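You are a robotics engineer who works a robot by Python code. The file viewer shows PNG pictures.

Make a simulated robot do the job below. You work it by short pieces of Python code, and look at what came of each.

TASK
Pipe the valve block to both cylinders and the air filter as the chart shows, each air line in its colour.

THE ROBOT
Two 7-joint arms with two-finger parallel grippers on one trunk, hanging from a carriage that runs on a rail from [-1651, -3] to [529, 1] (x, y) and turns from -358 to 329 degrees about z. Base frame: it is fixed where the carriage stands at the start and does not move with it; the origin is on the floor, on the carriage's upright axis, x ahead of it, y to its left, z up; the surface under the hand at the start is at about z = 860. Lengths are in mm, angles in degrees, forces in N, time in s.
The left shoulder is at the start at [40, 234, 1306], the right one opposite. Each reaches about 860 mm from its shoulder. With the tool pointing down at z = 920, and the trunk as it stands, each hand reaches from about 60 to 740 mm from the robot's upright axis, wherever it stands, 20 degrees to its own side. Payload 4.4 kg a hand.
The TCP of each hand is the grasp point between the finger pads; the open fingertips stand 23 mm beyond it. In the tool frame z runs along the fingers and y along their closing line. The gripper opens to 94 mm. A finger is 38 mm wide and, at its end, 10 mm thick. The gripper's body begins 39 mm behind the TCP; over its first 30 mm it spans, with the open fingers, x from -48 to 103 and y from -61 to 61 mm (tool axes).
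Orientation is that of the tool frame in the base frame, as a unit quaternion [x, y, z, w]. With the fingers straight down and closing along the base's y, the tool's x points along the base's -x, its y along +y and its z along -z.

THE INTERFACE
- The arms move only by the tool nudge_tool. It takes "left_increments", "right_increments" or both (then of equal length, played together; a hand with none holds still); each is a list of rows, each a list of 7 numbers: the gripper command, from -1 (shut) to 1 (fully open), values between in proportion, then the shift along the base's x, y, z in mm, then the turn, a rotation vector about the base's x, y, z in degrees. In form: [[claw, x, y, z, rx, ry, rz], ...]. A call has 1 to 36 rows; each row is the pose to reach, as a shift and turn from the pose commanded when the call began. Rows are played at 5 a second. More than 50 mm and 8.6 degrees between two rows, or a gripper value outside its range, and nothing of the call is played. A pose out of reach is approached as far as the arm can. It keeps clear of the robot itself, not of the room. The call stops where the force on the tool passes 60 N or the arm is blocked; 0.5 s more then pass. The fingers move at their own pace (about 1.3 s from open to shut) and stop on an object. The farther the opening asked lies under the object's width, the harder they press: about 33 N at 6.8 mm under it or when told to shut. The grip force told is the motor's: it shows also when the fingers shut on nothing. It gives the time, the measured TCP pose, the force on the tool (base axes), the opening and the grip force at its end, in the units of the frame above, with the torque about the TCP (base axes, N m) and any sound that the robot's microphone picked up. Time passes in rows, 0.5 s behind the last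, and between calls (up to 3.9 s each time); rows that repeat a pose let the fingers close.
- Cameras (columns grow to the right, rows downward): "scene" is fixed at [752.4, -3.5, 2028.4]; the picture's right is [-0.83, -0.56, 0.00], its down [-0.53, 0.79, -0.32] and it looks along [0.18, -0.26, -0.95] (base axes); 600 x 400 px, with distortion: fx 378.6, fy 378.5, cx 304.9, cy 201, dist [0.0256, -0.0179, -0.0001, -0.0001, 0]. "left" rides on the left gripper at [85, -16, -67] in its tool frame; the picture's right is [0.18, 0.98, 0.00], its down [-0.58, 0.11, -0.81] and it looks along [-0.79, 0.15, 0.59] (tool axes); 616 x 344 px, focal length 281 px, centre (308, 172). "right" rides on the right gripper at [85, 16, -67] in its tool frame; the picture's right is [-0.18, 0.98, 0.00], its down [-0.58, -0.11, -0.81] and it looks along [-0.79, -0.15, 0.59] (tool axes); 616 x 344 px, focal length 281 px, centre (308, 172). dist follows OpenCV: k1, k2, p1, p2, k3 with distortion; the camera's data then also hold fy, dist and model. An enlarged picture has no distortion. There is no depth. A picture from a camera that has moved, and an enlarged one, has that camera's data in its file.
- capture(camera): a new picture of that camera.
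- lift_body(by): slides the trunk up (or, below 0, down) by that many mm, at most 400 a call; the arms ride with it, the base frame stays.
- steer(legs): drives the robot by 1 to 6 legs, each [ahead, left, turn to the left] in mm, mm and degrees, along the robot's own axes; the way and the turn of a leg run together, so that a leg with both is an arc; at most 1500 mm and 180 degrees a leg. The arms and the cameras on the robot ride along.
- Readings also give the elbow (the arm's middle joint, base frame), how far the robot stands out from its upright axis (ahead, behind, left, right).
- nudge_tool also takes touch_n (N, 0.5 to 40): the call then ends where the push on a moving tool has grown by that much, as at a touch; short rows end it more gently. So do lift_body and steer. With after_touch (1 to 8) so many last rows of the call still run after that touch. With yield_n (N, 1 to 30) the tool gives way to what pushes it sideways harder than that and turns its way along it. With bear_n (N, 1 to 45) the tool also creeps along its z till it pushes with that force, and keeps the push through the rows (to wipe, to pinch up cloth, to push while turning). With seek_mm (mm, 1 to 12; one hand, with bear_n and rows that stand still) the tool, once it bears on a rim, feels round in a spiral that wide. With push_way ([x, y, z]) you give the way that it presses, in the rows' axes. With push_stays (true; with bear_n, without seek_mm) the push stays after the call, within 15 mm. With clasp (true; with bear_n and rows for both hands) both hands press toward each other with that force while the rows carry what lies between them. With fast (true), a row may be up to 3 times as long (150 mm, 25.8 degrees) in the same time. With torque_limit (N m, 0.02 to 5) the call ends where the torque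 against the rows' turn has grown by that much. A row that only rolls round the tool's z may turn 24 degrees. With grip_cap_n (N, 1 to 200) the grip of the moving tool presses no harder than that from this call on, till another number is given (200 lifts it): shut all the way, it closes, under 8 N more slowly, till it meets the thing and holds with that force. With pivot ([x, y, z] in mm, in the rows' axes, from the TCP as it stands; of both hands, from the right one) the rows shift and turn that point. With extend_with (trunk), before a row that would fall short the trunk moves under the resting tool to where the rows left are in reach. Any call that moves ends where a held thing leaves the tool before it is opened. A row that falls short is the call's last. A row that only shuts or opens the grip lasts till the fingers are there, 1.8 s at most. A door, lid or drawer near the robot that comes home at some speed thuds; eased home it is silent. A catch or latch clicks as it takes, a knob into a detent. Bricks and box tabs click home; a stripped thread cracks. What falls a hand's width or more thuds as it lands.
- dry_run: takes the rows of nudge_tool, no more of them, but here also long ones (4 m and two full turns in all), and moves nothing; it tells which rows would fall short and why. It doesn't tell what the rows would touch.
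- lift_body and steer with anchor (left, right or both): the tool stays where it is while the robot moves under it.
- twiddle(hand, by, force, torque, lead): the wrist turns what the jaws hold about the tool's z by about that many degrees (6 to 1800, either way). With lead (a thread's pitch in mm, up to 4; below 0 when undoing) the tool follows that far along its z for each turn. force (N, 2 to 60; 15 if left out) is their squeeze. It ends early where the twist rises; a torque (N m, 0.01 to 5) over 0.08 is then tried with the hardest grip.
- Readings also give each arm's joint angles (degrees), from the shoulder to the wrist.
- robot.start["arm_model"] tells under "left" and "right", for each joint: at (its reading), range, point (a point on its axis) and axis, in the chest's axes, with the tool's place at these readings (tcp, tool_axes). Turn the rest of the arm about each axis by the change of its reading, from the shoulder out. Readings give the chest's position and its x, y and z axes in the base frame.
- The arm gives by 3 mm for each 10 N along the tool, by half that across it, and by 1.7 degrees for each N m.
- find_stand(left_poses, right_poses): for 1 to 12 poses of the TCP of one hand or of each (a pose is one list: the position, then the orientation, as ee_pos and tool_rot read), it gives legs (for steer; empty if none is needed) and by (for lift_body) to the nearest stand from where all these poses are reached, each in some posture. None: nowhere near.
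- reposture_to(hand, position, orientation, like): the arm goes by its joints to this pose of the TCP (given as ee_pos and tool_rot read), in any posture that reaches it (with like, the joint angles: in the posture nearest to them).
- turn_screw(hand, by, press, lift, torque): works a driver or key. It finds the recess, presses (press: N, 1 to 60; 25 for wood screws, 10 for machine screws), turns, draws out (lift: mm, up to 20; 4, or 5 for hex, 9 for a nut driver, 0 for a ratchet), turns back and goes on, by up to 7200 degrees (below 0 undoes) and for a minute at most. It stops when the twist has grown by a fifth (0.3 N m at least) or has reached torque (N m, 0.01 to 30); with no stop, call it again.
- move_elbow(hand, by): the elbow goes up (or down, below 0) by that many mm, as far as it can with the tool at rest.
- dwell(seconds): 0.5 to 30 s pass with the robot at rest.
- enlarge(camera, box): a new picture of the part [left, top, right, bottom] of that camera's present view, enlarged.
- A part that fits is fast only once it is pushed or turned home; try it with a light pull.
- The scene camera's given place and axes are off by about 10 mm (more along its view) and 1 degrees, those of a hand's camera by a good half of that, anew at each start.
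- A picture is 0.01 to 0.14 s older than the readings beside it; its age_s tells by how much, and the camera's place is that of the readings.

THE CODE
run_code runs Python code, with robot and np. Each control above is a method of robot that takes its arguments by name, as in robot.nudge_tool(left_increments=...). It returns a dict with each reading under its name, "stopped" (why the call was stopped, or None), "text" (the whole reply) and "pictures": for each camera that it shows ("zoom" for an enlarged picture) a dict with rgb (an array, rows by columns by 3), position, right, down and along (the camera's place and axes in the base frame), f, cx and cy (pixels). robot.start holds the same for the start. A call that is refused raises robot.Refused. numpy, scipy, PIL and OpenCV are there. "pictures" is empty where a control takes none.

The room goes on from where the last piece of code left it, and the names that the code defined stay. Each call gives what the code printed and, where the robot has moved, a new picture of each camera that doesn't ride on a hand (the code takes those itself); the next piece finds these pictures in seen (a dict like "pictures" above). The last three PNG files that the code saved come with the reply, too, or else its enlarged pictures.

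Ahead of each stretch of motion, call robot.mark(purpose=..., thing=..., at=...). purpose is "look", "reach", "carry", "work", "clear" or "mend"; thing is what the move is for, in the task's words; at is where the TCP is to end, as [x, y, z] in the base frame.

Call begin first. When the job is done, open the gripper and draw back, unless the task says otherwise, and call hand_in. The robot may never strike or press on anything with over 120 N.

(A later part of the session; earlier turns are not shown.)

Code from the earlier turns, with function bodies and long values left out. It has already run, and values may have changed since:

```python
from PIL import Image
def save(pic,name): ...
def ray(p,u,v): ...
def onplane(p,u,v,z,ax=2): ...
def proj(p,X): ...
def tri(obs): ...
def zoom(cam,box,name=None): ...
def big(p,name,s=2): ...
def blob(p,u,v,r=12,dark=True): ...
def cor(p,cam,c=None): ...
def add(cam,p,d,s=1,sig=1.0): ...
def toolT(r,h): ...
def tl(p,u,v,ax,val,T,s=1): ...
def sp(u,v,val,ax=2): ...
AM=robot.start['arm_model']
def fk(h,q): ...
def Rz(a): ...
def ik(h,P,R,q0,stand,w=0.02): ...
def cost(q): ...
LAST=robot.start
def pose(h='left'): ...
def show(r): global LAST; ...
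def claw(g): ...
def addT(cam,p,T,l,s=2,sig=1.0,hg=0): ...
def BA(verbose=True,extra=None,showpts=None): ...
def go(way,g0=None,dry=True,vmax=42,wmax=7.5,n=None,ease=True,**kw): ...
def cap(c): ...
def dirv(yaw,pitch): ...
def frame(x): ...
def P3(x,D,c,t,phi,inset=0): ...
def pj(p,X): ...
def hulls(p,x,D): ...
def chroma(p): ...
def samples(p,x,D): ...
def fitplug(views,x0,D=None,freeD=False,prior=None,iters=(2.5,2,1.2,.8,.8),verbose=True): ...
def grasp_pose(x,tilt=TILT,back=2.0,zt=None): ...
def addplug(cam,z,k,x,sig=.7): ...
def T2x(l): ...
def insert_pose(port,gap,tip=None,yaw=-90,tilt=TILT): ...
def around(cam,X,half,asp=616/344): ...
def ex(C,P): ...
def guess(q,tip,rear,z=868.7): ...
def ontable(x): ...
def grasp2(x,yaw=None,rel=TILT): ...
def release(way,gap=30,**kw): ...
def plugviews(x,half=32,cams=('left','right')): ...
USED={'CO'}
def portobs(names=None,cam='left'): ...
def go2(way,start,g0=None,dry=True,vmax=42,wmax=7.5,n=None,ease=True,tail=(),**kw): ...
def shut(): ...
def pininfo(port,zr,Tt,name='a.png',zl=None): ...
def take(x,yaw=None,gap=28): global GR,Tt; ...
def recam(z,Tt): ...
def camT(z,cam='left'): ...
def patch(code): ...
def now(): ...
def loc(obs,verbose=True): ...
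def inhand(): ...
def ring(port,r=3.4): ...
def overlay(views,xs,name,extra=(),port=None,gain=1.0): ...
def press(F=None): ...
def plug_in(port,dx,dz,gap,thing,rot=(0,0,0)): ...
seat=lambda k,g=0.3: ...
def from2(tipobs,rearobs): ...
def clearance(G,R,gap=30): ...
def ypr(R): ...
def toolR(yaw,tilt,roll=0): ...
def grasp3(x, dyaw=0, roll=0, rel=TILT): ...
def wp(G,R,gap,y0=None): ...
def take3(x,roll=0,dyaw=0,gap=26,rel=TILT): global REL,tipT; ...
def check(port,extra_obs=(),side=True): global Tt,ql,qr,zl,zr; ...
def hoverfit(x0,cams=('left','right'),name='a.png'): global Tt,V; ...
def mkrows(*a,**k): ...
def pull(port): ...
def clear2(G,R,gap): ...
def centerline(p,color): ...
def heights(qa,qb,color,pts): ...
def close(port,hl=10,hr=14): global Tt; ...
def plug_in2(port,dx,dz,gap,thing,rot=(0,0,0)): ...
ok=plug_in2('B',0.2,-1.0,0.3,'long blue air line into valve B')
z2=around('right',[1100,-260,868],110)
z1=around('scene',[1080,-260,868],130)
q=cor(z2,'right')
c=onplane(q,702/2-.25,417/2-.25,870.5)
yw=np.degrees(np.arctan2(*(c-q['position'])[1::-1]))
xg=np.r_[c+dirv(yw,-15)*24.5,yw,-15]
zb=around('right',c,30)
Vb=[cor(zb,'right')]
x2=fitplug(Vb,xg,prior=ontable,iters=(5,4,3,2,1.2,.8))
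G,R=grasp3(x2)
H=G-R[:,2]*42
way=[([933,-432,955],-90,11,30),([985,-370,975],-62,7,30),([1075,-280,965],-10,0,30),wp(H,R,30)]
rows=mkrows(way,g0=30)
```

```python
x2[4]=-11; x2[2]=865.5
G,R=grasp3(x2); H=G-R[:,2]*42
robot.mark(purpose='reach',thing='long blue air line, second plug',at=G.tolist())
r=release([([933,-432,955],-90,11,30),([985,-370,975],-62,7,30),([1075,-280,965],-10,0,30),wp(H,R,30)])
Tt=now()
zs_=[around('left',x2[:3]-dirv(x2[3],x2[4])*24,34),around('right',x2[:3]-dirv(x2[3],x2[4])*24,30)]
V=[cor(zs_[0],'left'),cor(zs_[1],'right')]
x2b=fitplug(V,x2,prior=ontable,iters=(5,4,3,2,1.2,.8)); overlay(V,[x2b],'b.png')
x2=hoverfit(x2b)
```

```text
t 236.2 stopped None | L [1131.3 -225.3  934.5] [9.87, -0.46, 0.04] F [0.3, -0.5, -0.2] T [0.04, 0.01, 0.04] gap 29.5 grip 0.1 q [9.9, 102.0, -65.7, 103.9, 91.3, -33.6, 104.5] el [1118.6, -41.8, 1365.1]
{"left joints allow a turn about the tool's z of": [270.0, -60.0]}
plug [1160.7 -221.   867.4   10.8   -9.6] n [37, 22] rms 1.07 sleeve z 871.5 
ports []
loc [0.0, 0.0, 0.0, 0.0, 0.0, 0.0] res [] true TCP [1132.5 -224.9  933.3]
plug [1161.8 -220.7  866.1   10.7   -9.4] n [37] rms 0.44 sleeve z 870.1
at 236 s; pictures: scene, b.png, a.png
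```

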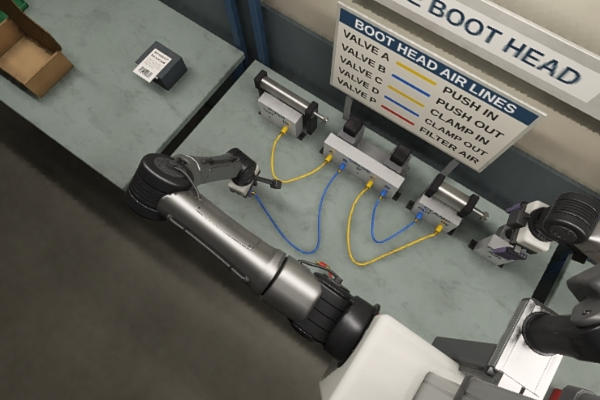

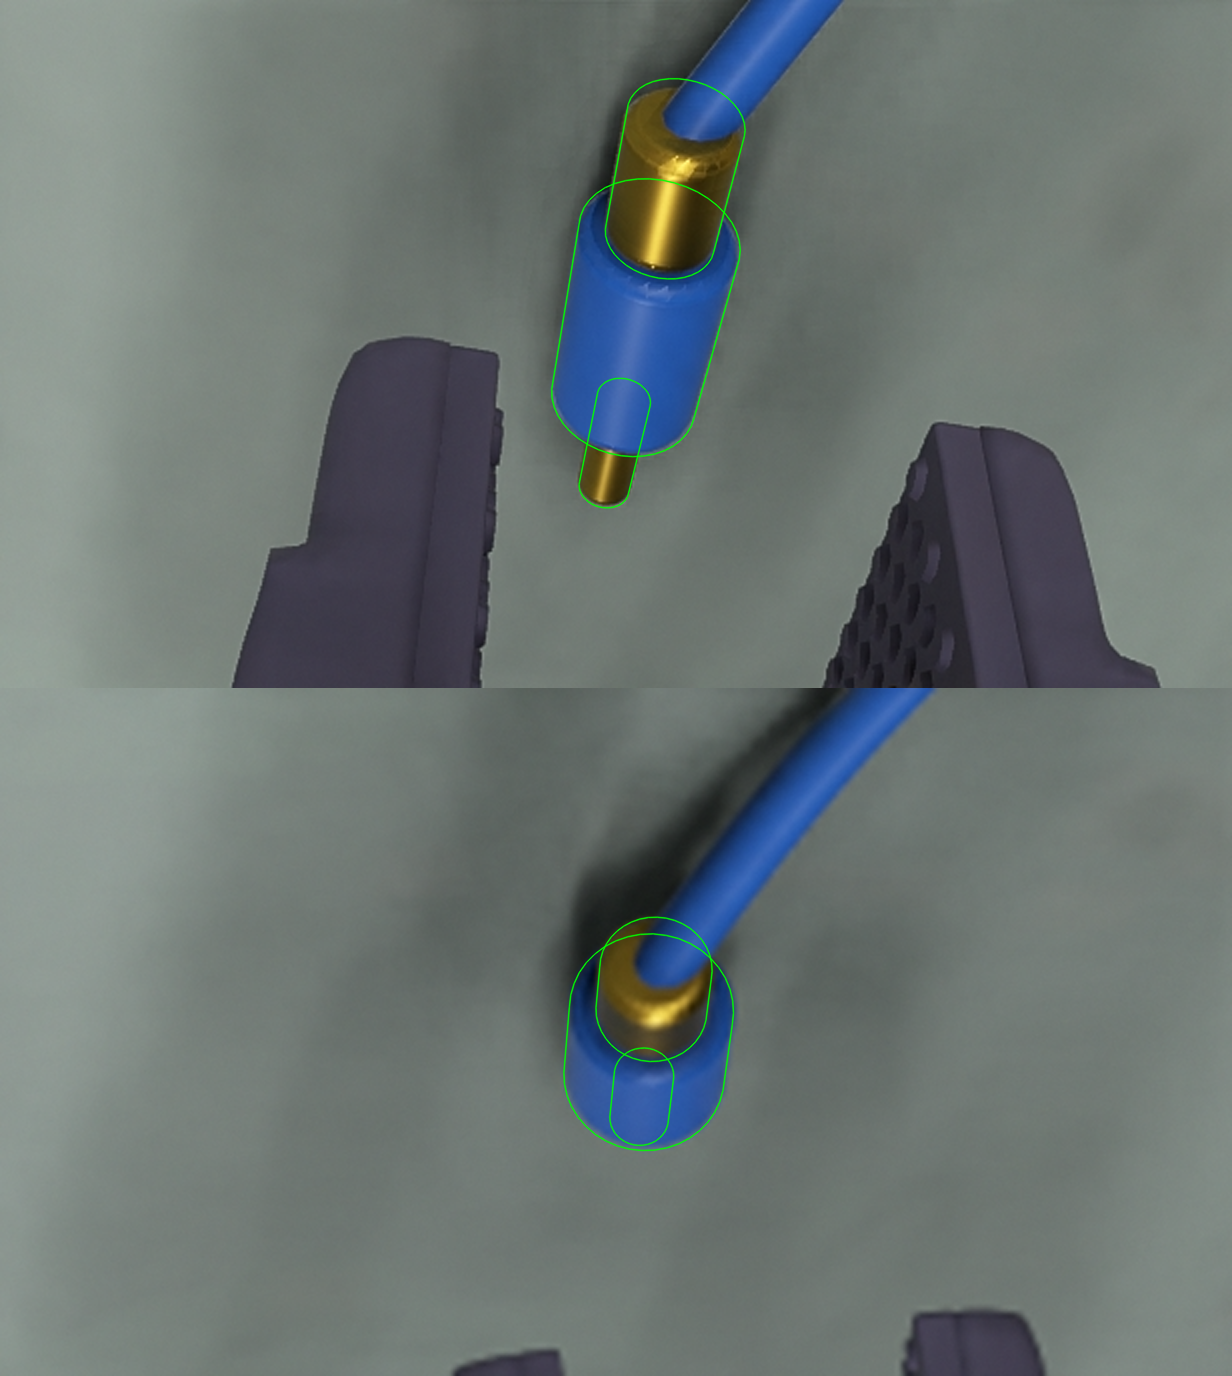

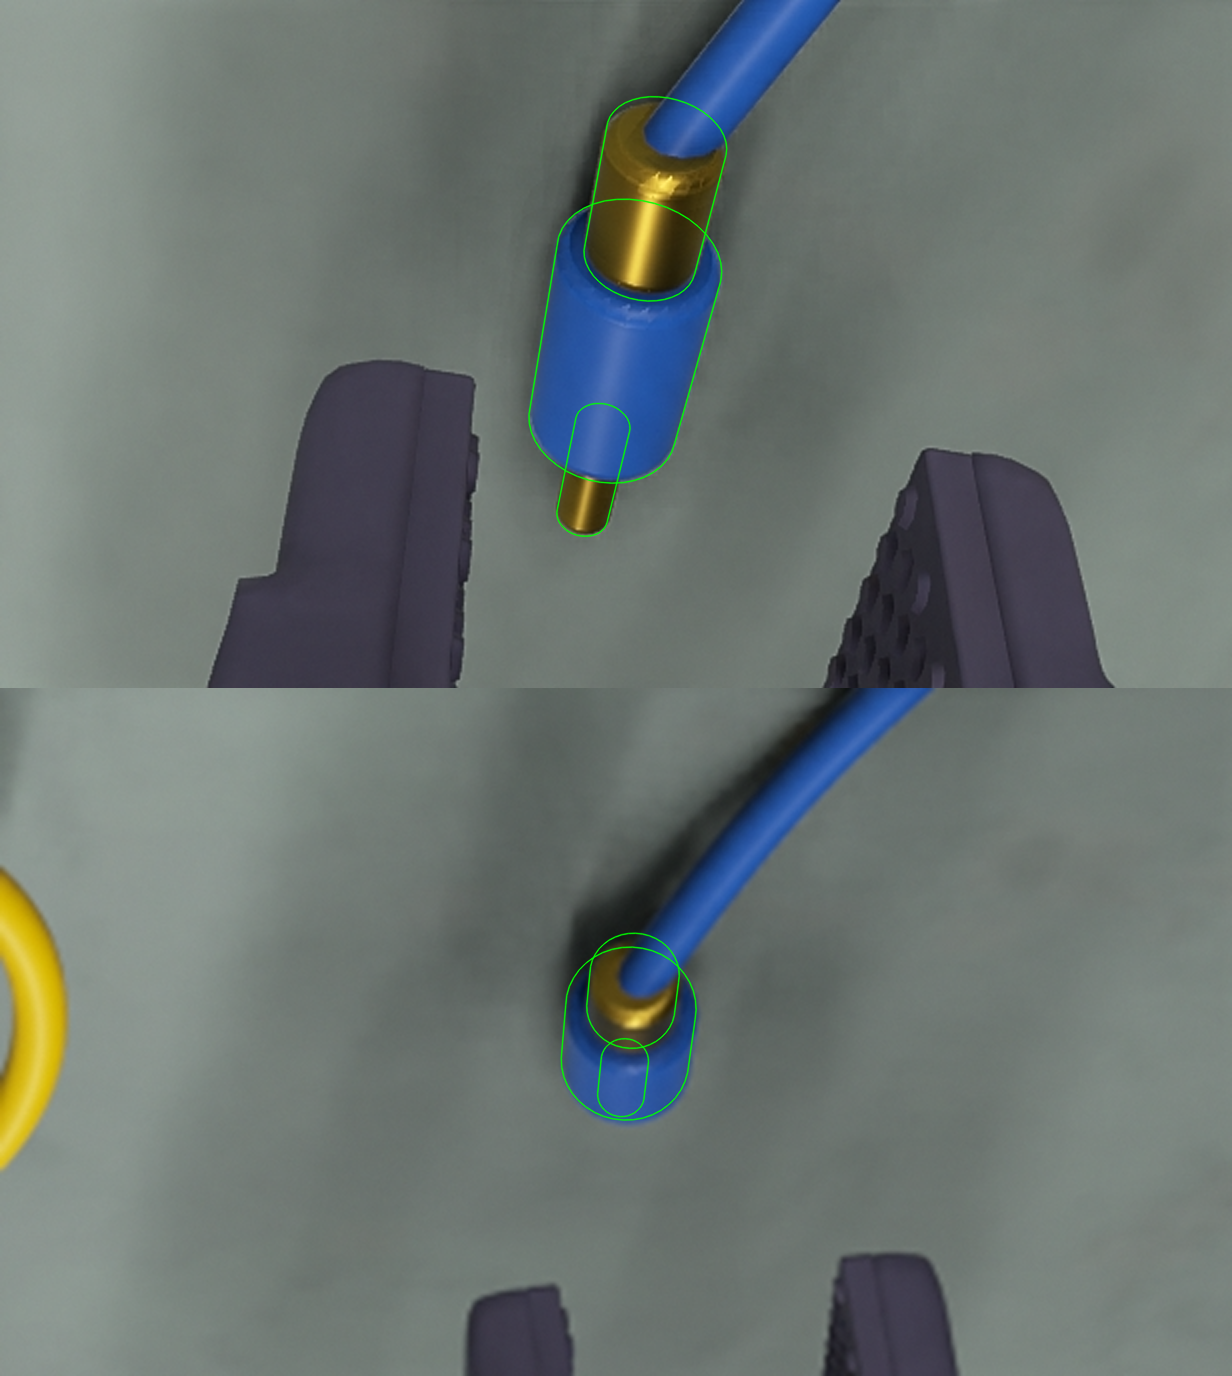

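```python
ok=take3(x2); print(ok)
if ok:
    Pi=insert_pose('PO',10)+[0,0,2.0]; print(Pi)
    robot.mark(purpose='carry',thing='long blue air line to PUSH OUT',at=Pi.tolist())
    r=go([([1136,-232,912],5,3,0),([1192,-280,940],-38,8,0),([1230,-360,934],-80,11,0),(Pi,-90,11,0)],g0=0,vmax=28)
    if r: x0=check('PO')
```

```text
grasp [1126.1 -227.4  891.3] [10.7  1.6  0. ] (190.8, 6.6) tipT [-35.6   0.   26.3]
t 239.1 stopped None | L [1123.5 -226.6  892.3] [10.8, 1.82, -0.29] F [0.0, 0.9, -0.8] T [0.0, 0.03, -0.01] gap 26.4 grip 0.0 q [8.3, 96.2, -65.3, 101.6, 80.2, -33.6, 114.4] el [1121.0, -51.4, 1331.6]
{"left joints allow a turn about the tool's z of": [280.0, -50.0]}
t 240.2 stopped None | L [1123.5 -226.5  892.3] [10.8, 1.82, -0.29] F [-0.1, 0.6, 0.3] T [-0.04, -0.01, -0.03] gap 13.4 grip 32.8 q [8.2, 96.2, -65.3, 101.7, 80.2, -33.6, 114.4] el [1121.0, -51.4, 1331.6]
{"left joints allow a turn about the tool's z of": [280.0, -50.0]}
True
[1235.2 -420.9  922.3]
t 244.0 stopped None | L [1234.8 -422.6  920.7] [-90.0, 11.03, 0.0] F [0.3, -0.3, 0.8] T [0.01, -0.01, 0.05] gap 13.3 grip 32.9 q [29.4, 72.2, -47.6, 56.6, 90.6, -57.2, -23.7] el [1096.6, -125.3, 1207.1]
{"left joints allow a turn about the tool's z of": [140.0, -190.0]}
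ports []
loc [0.0, 0.0, 0.0, 0.0, 0.0, 0.0] res [] true TCP [1234.5 -423.2  921.8]
model tip - port [-0.6  7.7  1.5] [-90.   11.1   0.1]
at 245 s; pictures: scene, a.png
```

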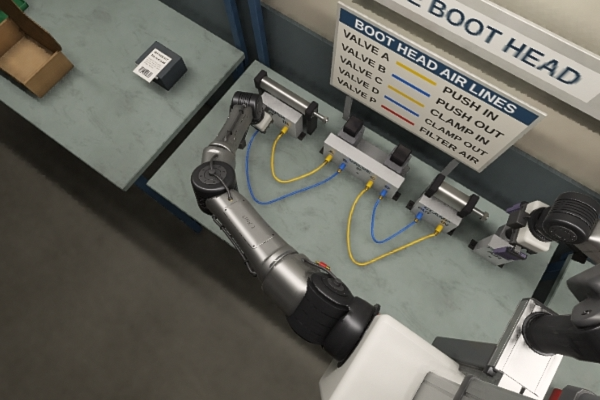

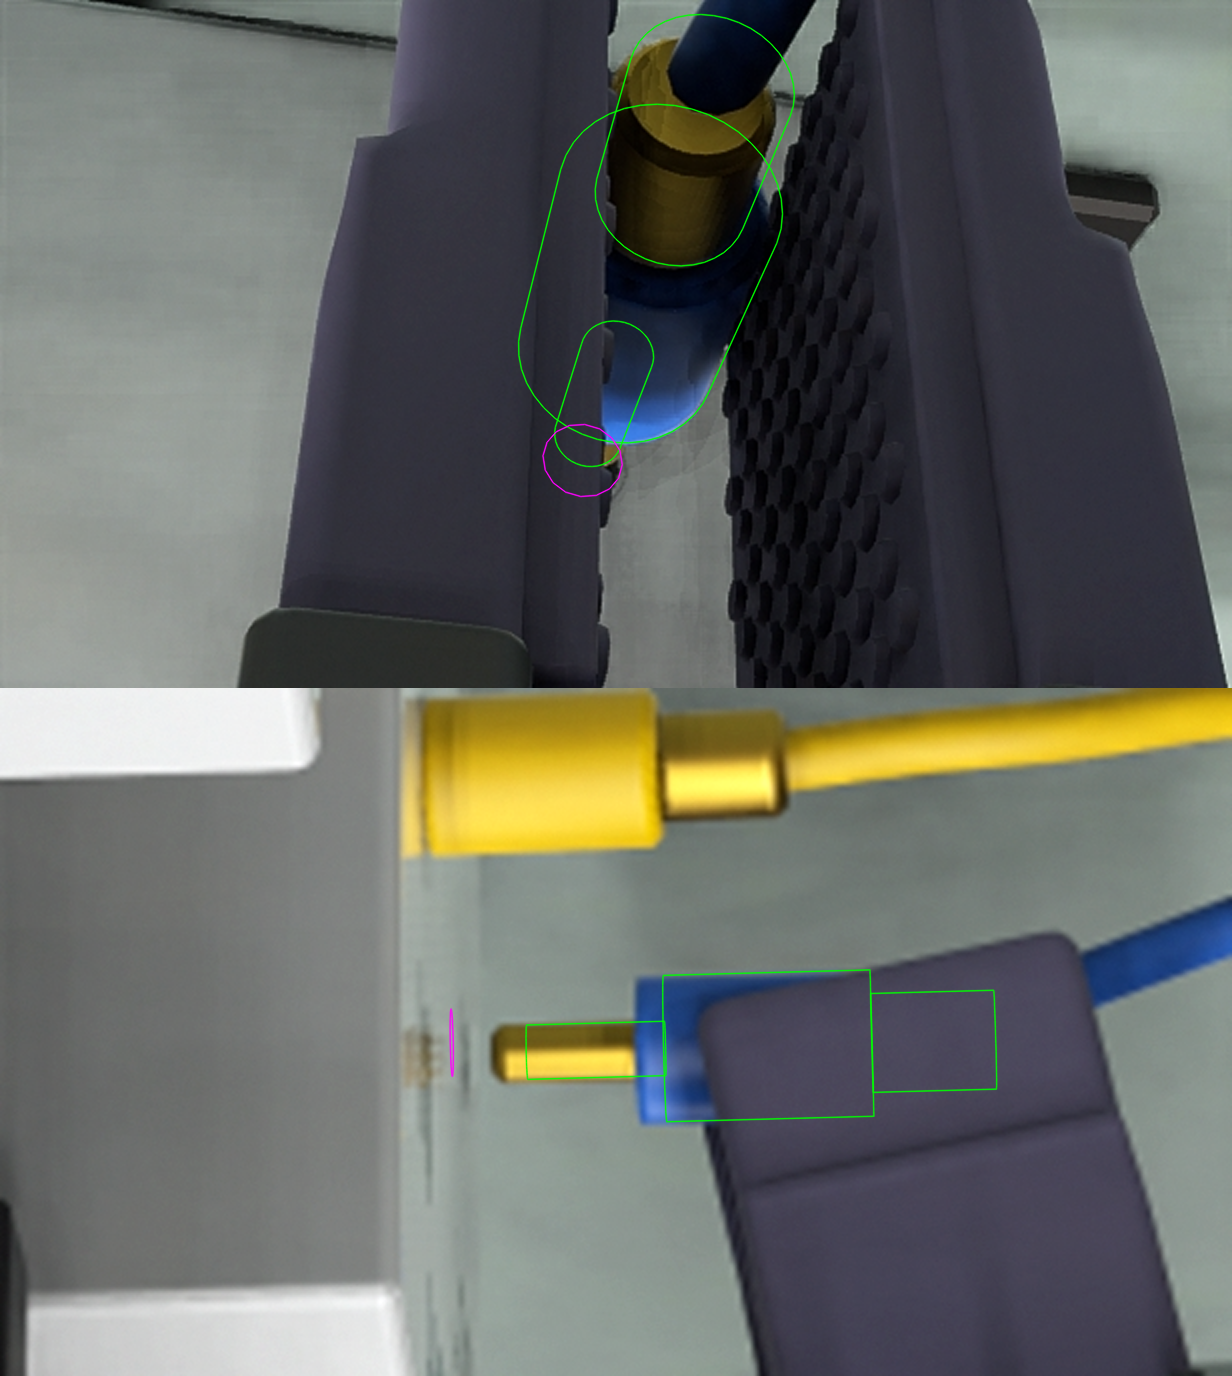

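```python
close('PO')
```

```text
ports []
loc [0.0, 0.0, 0.0, 0.0, 0.0, 0.0] res [] true TCP [1234.5 -423.2  921.9]
[627.7 354.4] [array([33. ,  3.7]), array([  5.1, -14.3]), array([-1.6, 30.2])]
[611.3 354.2] [array([0.5, 3.8]), array([ 9.8, -0.2]), array([0. , 9.1])]
model tip - port [-0.6  7.7  1.6]
at 245 s; pictures: a.png
```

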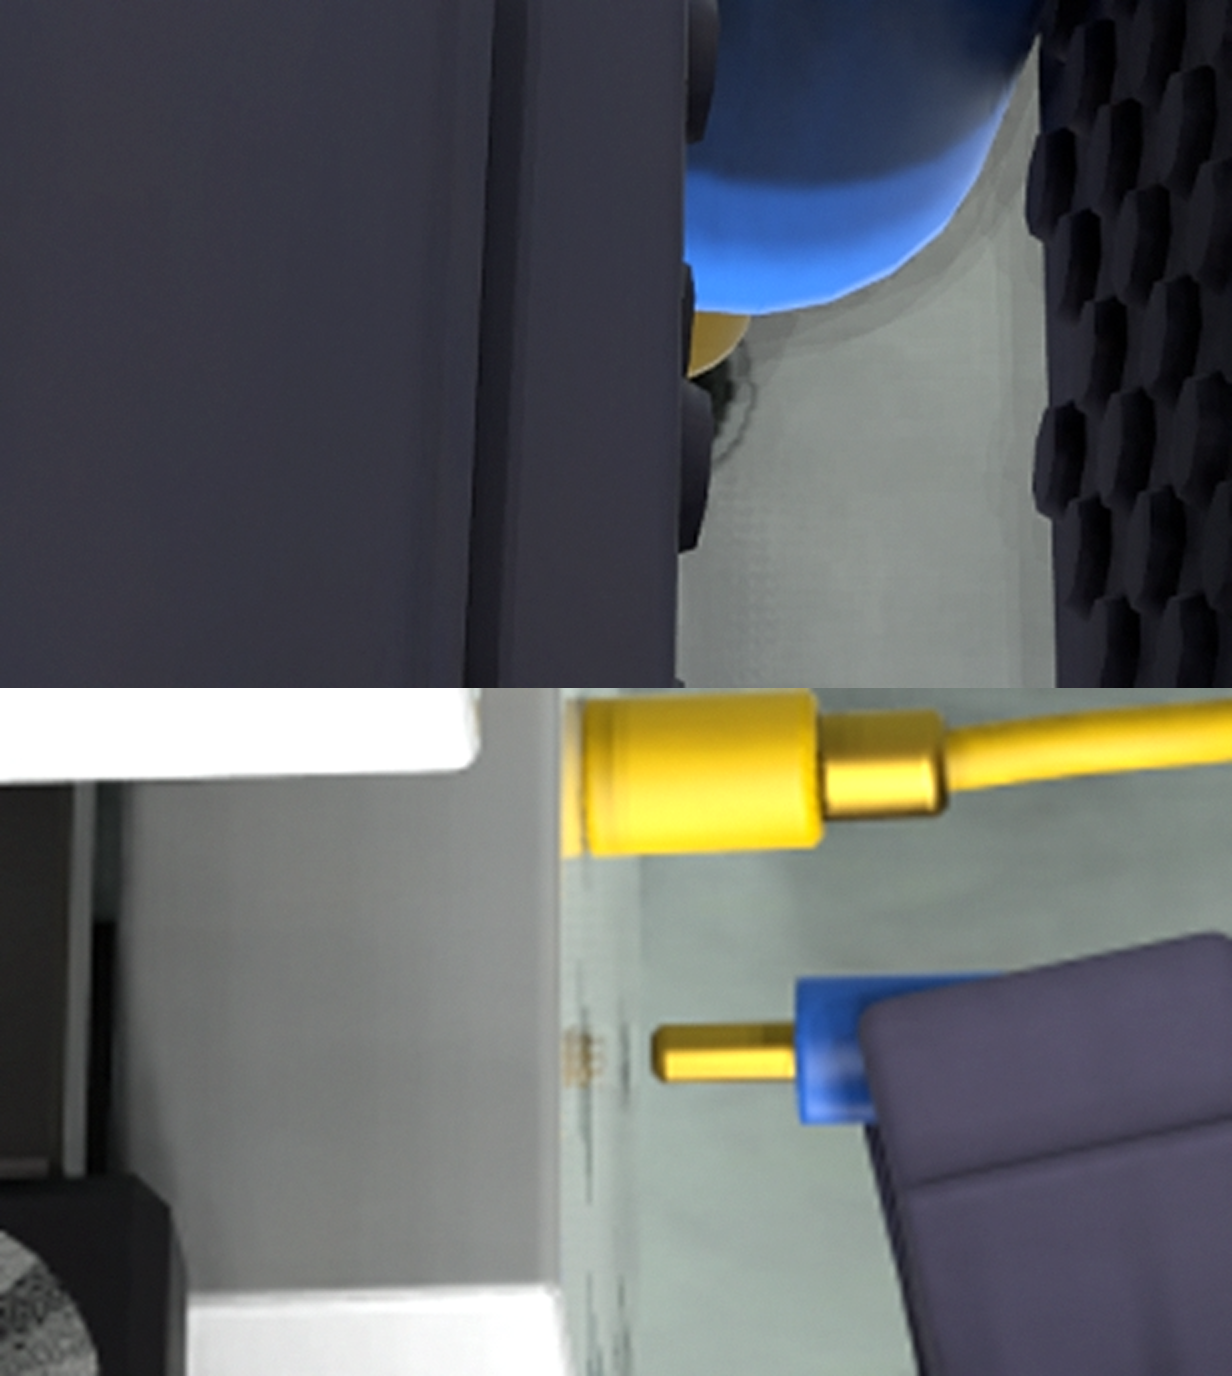

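```python
ok=plug_in2('PO',-0.4,1.4,2.8,'long blue air line into PUSH OUT'); print(ok,USED)
x0=check('PO')
```

```text
t 247.3 stopped None | L [1234.3 -435.3  922.9] [-90.0, 10.55, 0.0] F [-2.9, 8.7, 1.2] T [0.12, 0.06, -0.04] gap 13.3 grip 33.1 q [32.8, 69.7, -47.5, 53.1, 88.4, -59.8, -24.6] el [1087.8, -135.4, 1198.9]
{"left joints allow a turn about the tool's z of": [140.0, -190.0]}
went 12.2 of 16.8
t 248.9 stopped None | L [1235.1 -442.7  922.7] [-89.95, 9.74, 0.32] F [-2.4, 16.9, 1.5] T [0.23, 0.04, -0.01] gap 13.3 grip 33.1 q [35.0, 68.1, -47.8, 50.9, 86.6, -61.5, -25.0] el [1085.7, -150.6, 1195.8]
{"left joints allow a turn about the tool's z of": [140.0, -190.0], 'heard': 'snap'}
depth 14.9
t 250.1 stopped None | L [1234.7 -439.7  924.2] [-89.87, 11.03, 0.31] F [3.5, -8.1, -5.1] T [0.0, -0.05, 0.18] gap 13.1 grip 33.0 q [32.6, 69.5, -47.2, 53.3, 87.7, -59.3, -23.9] el [1092.4, -137.6, 1195.3]
{"left joints allow a turn about the tool's z of": [140.0, -190.0]}
gave by 0.1 pull [3.5, -8.1, -5.1]
True {'CI', 'PI', 'CO', 'D', 'A', 'B', 'C', 'PO'}
ports []
loc [0.0, 0.0, 0.0, 0.0, 0.0, 0.0] res [] true TCP [1234.9 -440.9  923.3]
model tip - port [  0.1 -10.    3.1] [-89.8  11.1   0.4]
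at 250 s; pictures: scene, a.png
```

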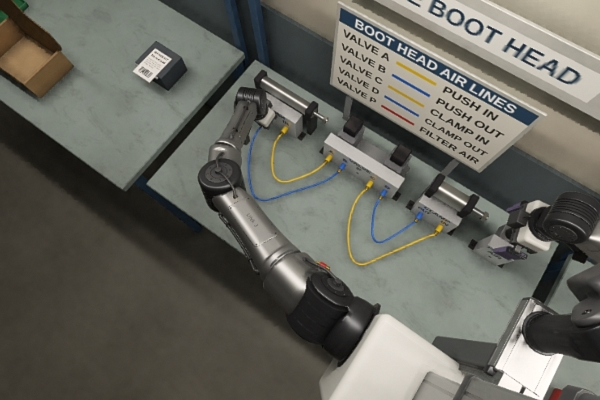

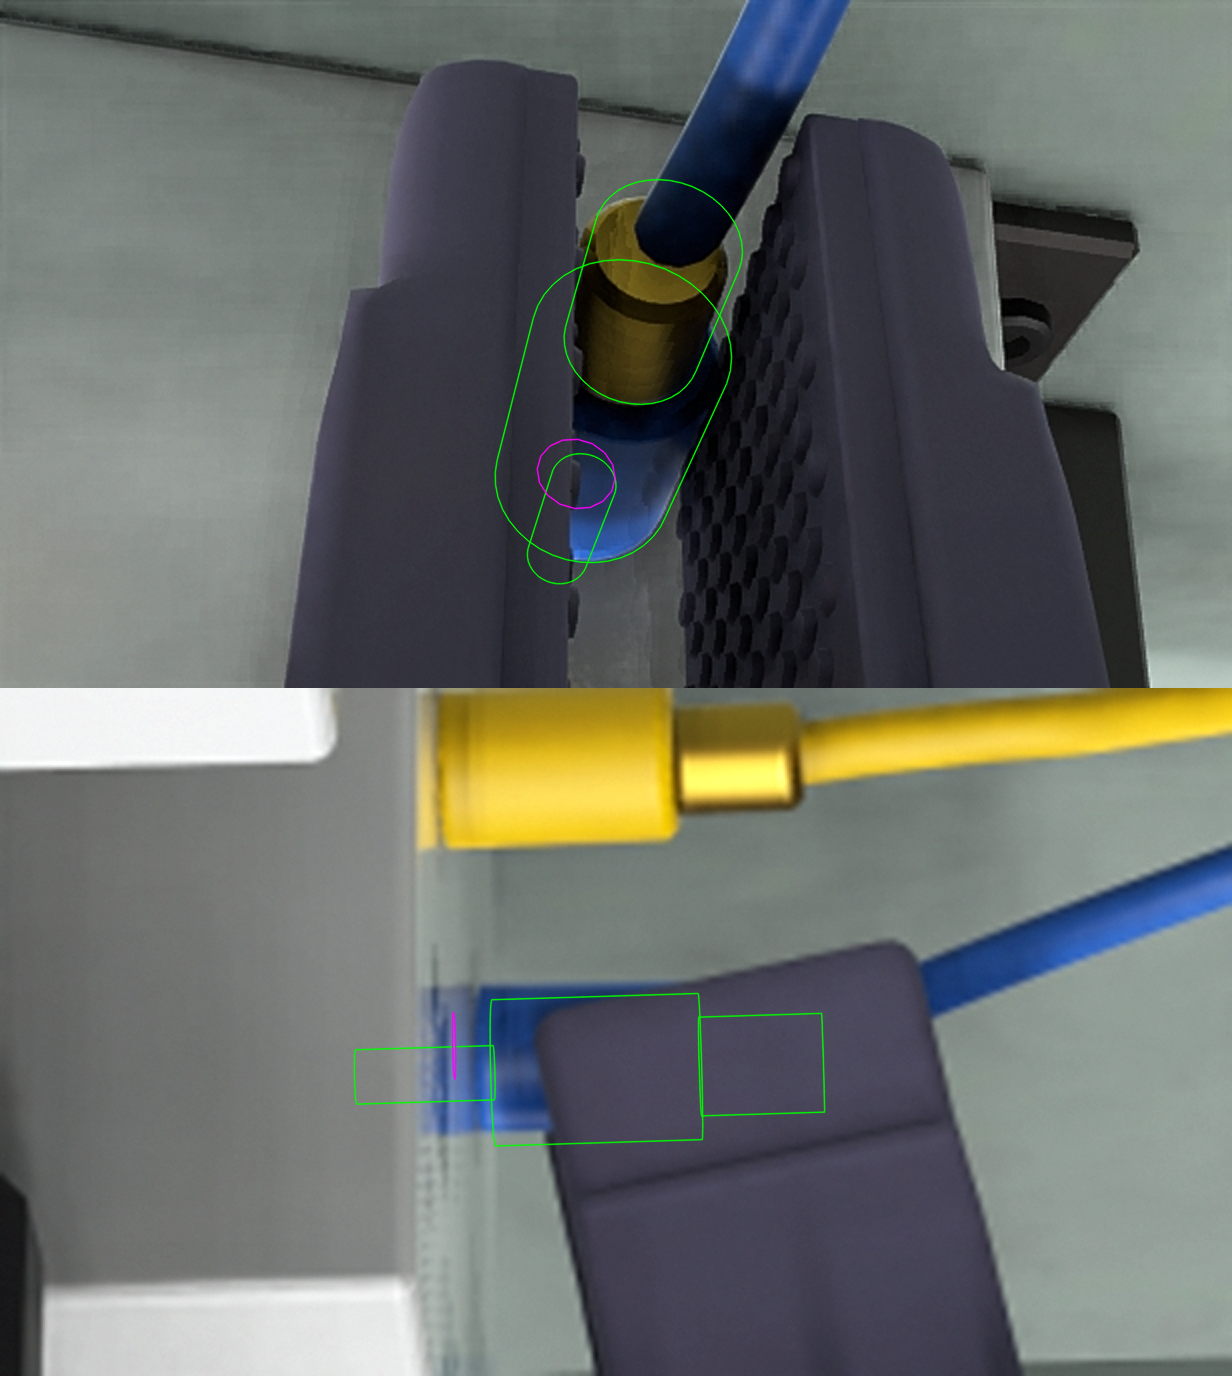

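```python
z1=zoom('scene',[390,150,600,290]); big(z1,'a.png')
big(cap('right'),'b.png')
Image.fromarray(robot.start['pictures']['scene']['rgb']).resize((1200,800),Image.BICUBIC).save('c.png')
print({k:v for k,v in LAST.items() if k not in('pictures','text')})
```

```text
{'stopped': None, 't': 250.1, 'left_ee_pos': [1234.7, -439.7, 924.2], 'left_tool_rot': [0.703, 0.705, -0.066, 0.07], 'left_ft_force': [3.5, -8.1, -5.1], 'left_mean force': [3.05, -1.82, -3.87], 'left_wrist_torque': [0.0, -0.05, 0.18], 'left_finger_gap': 13.1, 'left_gripper_force': 33.0, 'left_joint angles': [32.6, 69.5, -47.2, 53.3, 87.7, -59.3, -23.9], 'left_elbow': [1092.4, -137.6, 1195.3], 'right_ee_pos': [482.4, -430.6, 1202.3], 'right_tool_rot': [-0.087, 0.994, 0.007, 0.07], 'right_ft_force': [-1.0, 1.1, -0.3], 'right_mean force': [0.13, -0.08, 0.0], 'right_wrist_torque': [0.01, -0.01, -0.03], 'right_finger_gap': 93.8, 'right_gripper_force': 0.1, 'right_joint angles': [82.0, 24.8, -72.7, 113.7, 90.7, -97.8, -12.0], 'right_elbow': [150.6, -389.4, 1276.1], "left joints allow a turn about the tool's z of": [140.0, -190.0], 'trunk travel left (down, up)': [-452.0, 318.0], 'robot x, y, heading': [512.1, -4.1, -89.8], 'stands out': [496.0, 94.0, 772.0, 434.0], 'chest position': [510.8, 0.6, 1315.2], 'chest axes': [[0.0014, -1.0, 0.0009], [1.0, 0.0014, 0.0001], [-0.0001, 0.0009, 1.0]]}
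at 250 s; pictures: a.png, b.png, c.png
```

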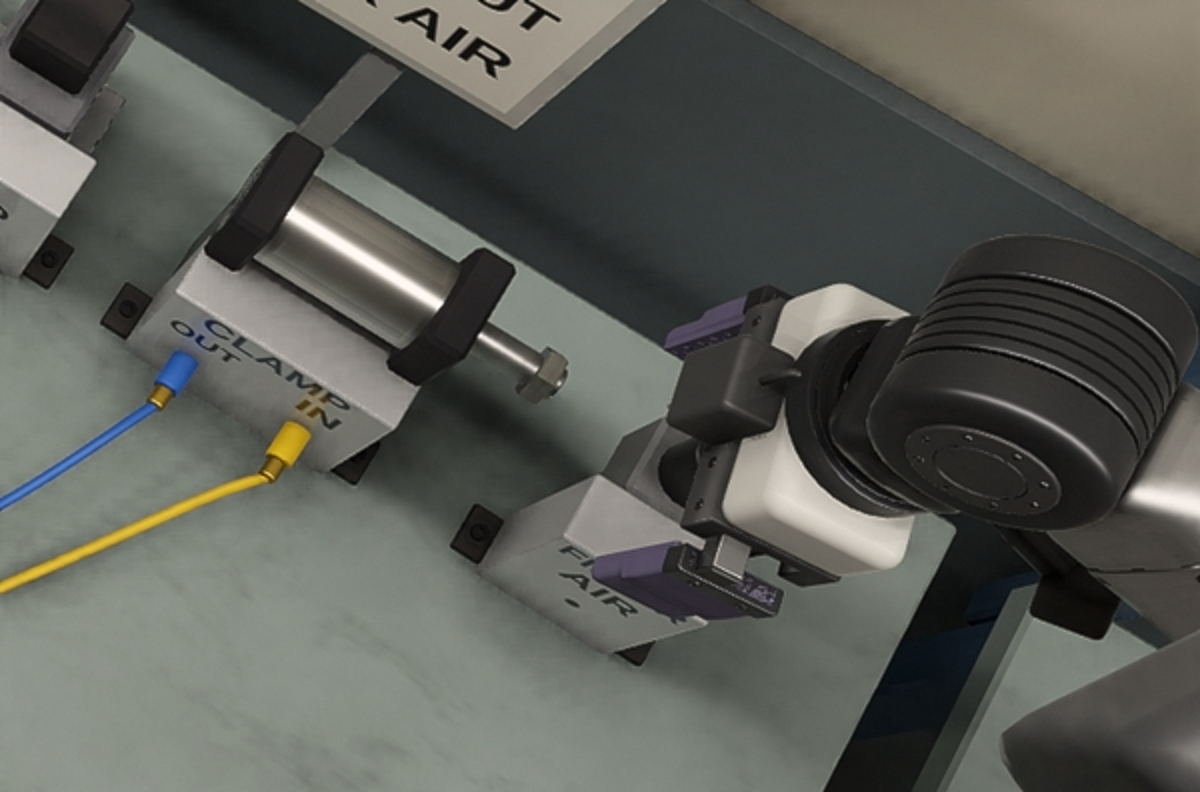

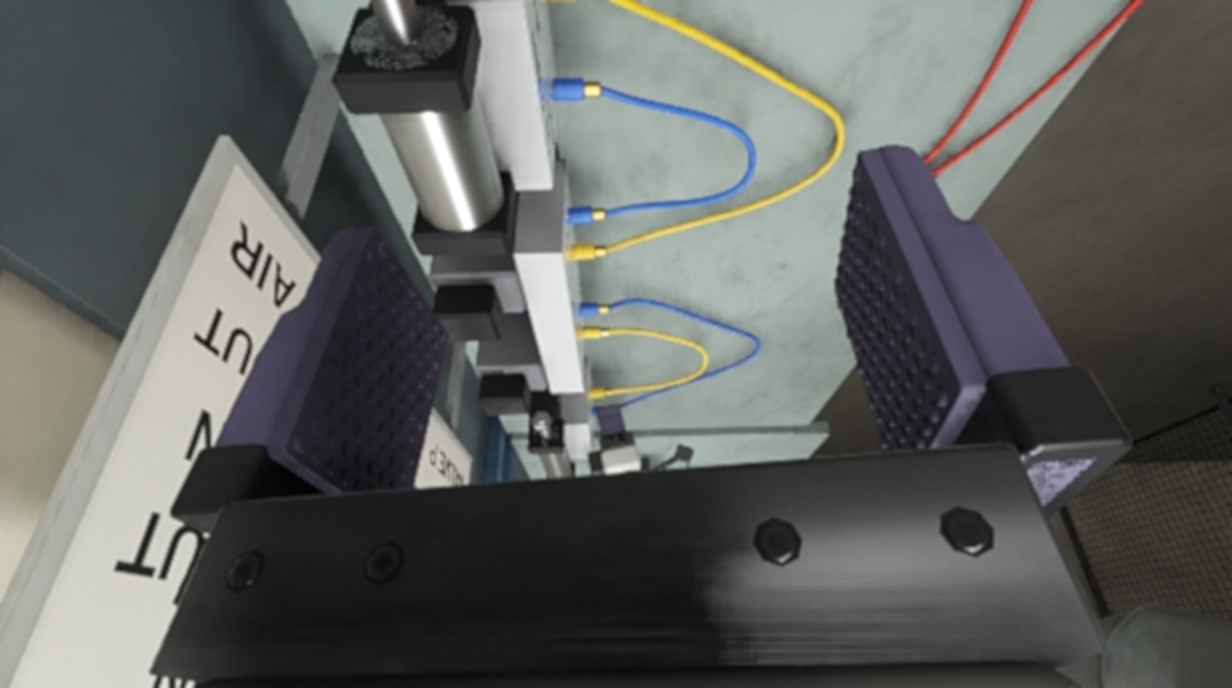

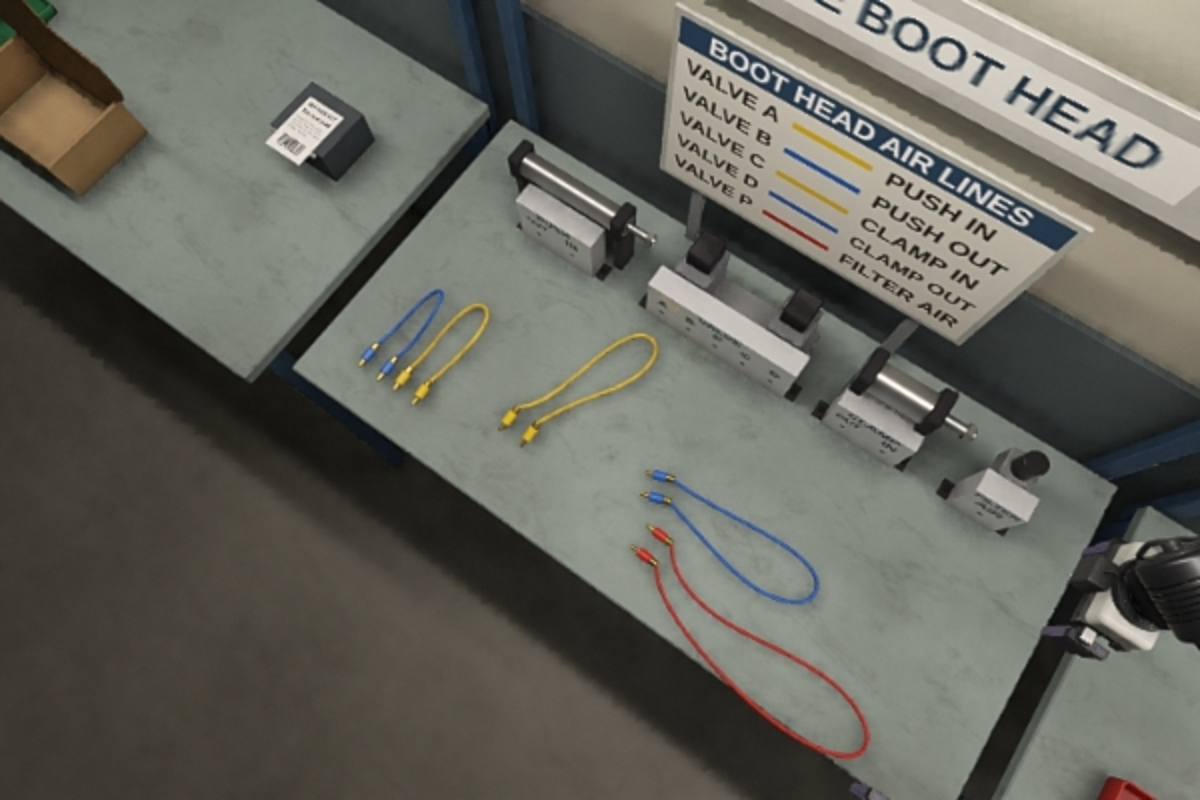

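```python
z1=around('scene',[800,-160,868],60); big(z1,'a.png')
q0=np.array([10.0, 95.1, -56.1, 113.7, 78.0, -46.3, 91.1])
for cx in (230,260,300):
    print('carriage',cx)
    for nm,P,y,t in [('r1',[790,-170,892],0,3),('r1',[790,-170,892],15,3),('r2',[780,-133,892],0,3),('mid',[620,-300,1000],-45,8),('mid2',[470,-360,960],-80,11),('F',[410,-443,922],-90,11),('P',[880,-443,922],-90,11)]:
        q,e,el=ik('left',P,toolR(y,t),q0,(cx,-90,1309)); print(nm,np.round(q).tolist(),round(e,1),np.round(el).tolist())
print(AM['left']['range'])
```

```text
carriage 230
r1 [9.0, 101.0, -75.0, 116.0, 56.0, -29.0, 129.0] 0.0 [838.0, -42.0, 1349.0]
r1 [10.0, 100.0, -75.0, 116.0, 58.0, -30.0, 143.0] 0.0 [838.0, -41.0, 1348.0]
r2 [14.0, 102.0, -85.0, 119.0, 45.0, -27.0, 138.0] 0.0 [837.0, -30.0, 1357.0]
mid [20.0, 85.0, -50.0, 137.0, 56.0, -75.0, 101.0] 0.0 [836.0, -78.0, 1264.0]
mid2 [38.0, 56.0, -67.0, 132.0, 44.0, -89.0, 79.0] 0.0 [760.0, -191.0, 1133.0]
F [46.0, 43.0, -75.0, 113.0, 45.0, -83.0, 67.0] 0.0 [697.0, -259.0, 1112.0]
P [30.0, 74.0, -50.0, 72.0, 84.0, -56.0, -7.0] 0.0 [819.0, -118.0, 1211.0]
carriage 260
r1 [10.0, 100.0, -75.0, 120.0, 49.0, -33.0, 137.0] 0.0 [869.0, -43.0, 1342.0]
r1 [10.0, 99.0, -75.0, 120.0, 51.0, -34.0, 150.0] 0.0 [869.0, -42.0, 1341.0]
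r2 [13.0, 101.0, -84.0, 124.0, 39.0, -31.0, 146.0] 0.0 [868.0, -33.0, 1350.0]
mid [23.0, 80.0, -52.0, 139.0, 54.0, -81.0, 104.0] 0.0 [859.0, -93.0, 1234.0]
mid2 [40.0, 52.0, -70.0, 131.0, 43.0, -92.0, 83.0] 0.0 [770.0, -211.0, 1119.0]
F [48.0, 39.0, -76.0, 112.0, 45.0, -85.0, 70.0] 0.0 [706.0, -275.0, 1106.0]
P [29.0, 75.0, -52.0, 79.0, 81.0, -56.0, 0.0] 0.0 [850.0, -115.0, 1214.0]
carriage 300
r1 [8.0, 97.0, -73.0, 126.0, 43.0, -39.0, 145.0] 0.0 [910.0, -47.0, 1328.0]
r1 [9.0, 97.0, -73.0, 125.0, 44.0, -40.0, 159.0] 0.0 [910.0, -46.0, 1327.0]
r2 [10.0, 99.0, -81.0, 129.0, 32.0, -38.0, 154.0] 0.0 [909.0, -40.0, 1336.0]
mid [27.0, 73.0, -55.0, 141.0, 52.0, -89.0, 109.0] 0.0 [884.0, -119.0, 1196.0]
mid2 [42.0, 45.0, -73.0, 130.0, 42.0, -96.0, 87.0] 0.0 [778.0, -239.0, 1104.0]
F [49.0, 33.0, -78.0, 110.0, 44.0, -87.0, 74.0] 0.0 [714.0, -294.0, 1099.0]
P [30.0, 76.0, -53.0, 86.0, 76.0, -56.0, 9.0] 0.0 [891.0, -114.0, 1216.0]
[[-66.0, 170.0], [-23.0, 147.0], [-147.0, 147.0], [2.0, 144.0], [-164.0, 164.0], [-115.0, 115.0], [-172.0, 172.0]]
at 250 s; pictures: a.png
```

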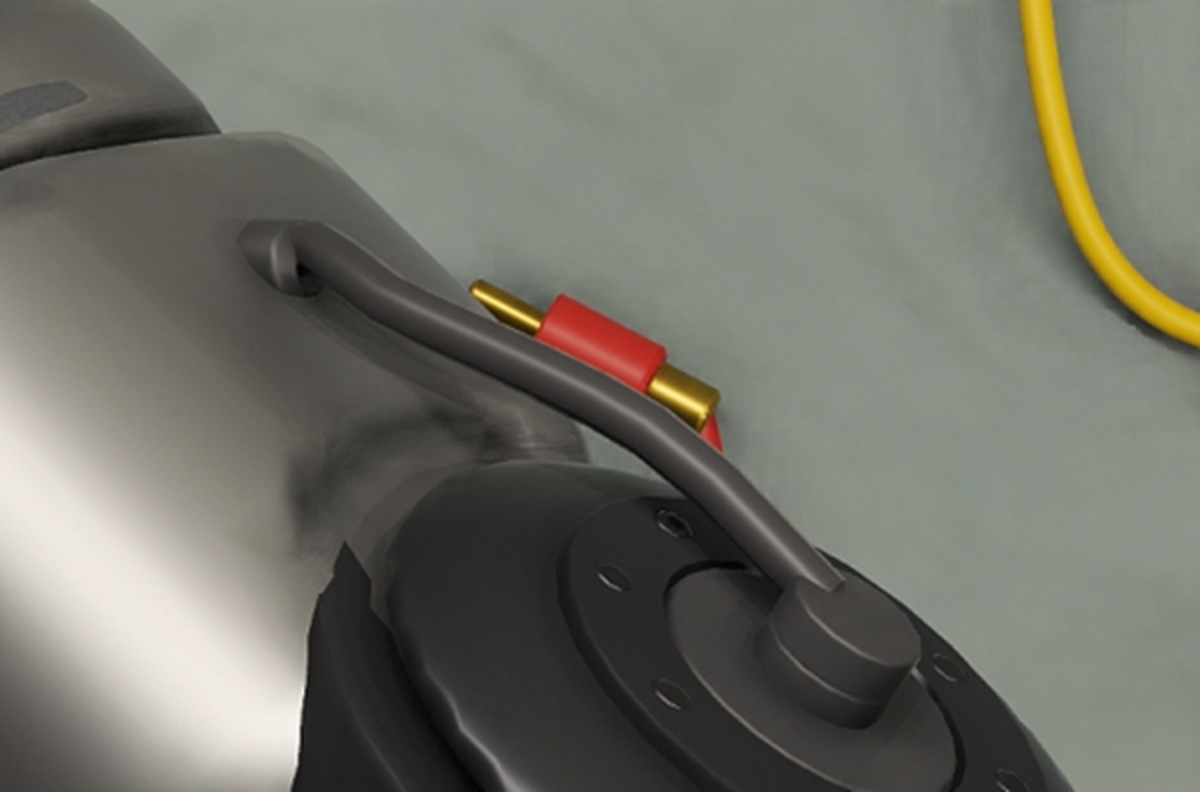

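```python
q=cor(z1,'scene'); xr=guess(q,(473,286),(712,412)); xr[4]=-5
xr1=fitplug([q],xr,prior=lambda x:ontable(x)+[(x[4]+5)/3],iters=(3,2,1.2,.8)); overlay([q],[xr1],'b.png')
G,R=grasp3(xr1); H=G-R[:,2]*42; print(G,ypr(R))
DX=277
Hs=H+[DX,0,12]
way=[([1236,-432,955],-90,11,30),([1205,-370,978],-62,9,30),([1115,-235,968],-10,7,30),wp(Hs,R,30)]
rows=mkrows(way,g0=30); print(len(rows)); print(robot.dry_run(left_increments=rows)['text'])
```

```text
len 48.2
plug [ 830.5 -162.9  867.7    6.4   -3.8] n [27] rms 1.15 sleeve z 869.3 
[ 792.2 -167.2  889.3] (6.430890203812581, 7.168411572340575, 0.0)
16
every row is in reach
at 250 s; pictures: scene, b.png
```

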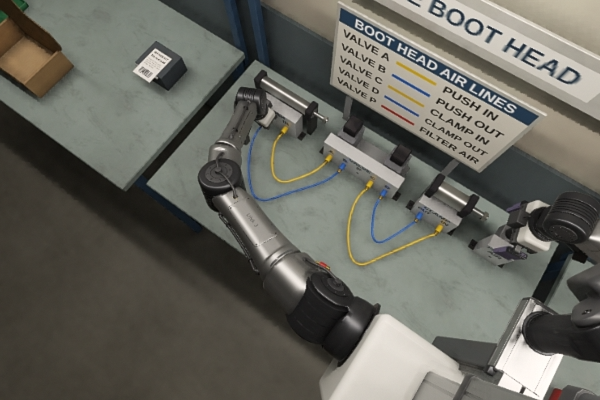

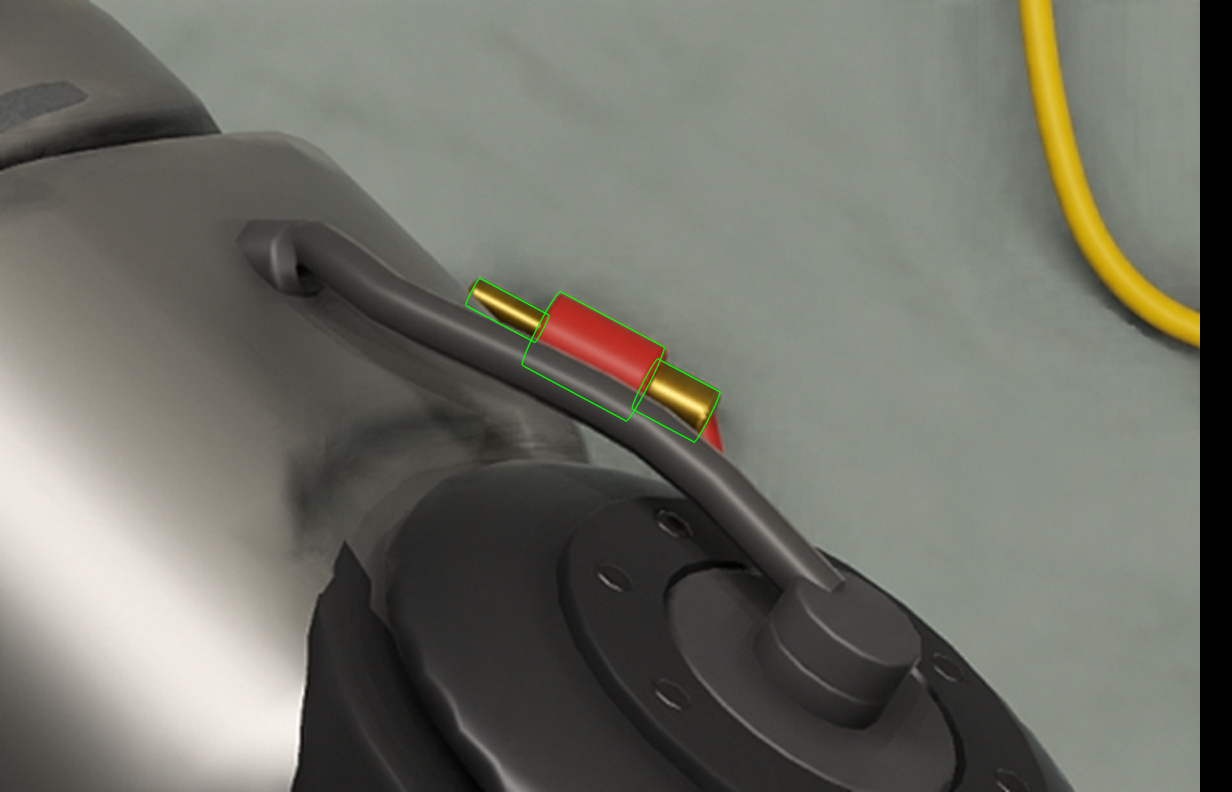

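```python
robot.mark(purpose='clear',thing='long blue air line at PUSH OUT',at=Hs.tolist())
r=release(way)
if r and not r['stopped']:
    robot.mark(purpose='reach',thing='red air line, first plug',at=G.tolist())
    r=show(robot.steer(legs=[[0,-DX,0]])); print(r['robot x, y, heading'],r['right_ee_pos'],r['right_elbow'])
    big(cap('left'),'a.png'); big(cap('right'),'b.png')
    z1=zoom('scene',[280,190,540,400]); big(z1,'c.png')
```

```text
t 255.3 stopped None | L [1063.4 -164.7  943.1] [5.99, 7.33, -0.27] F [0.3, 0.1, -0.4] T [0.01, 0.0, 0.04] gap 30.3 grip 0.1 q [13.9, 106.3, -76.8, 123.9, 51.3, -35.9, 141.1] el [1115.5, -25.9, 1387.1]
{"left joints allow a turn about the tool's z of": [360.0, -40.0]}
t 257.5 stopped None | L [ 785.5 -165.7  940.5] [5.87, 7.22, -0.26] F [0.1, 0.1, -0.1] T [0.01, 0.0, -0.03] gap 30.3 grip 0.0 q [13.9, 106.2, -76.7, 123.9, 51.4, -36.0, 140.9] el [839.5, -29.2, 1389.4]
[233.6, 1.7, -89.9] [203.7, -429.3, 1202.4] [-130.8, -387.9, 1274.1]
at 258 s; pictures: scene, a.png, b.png, c.png
```

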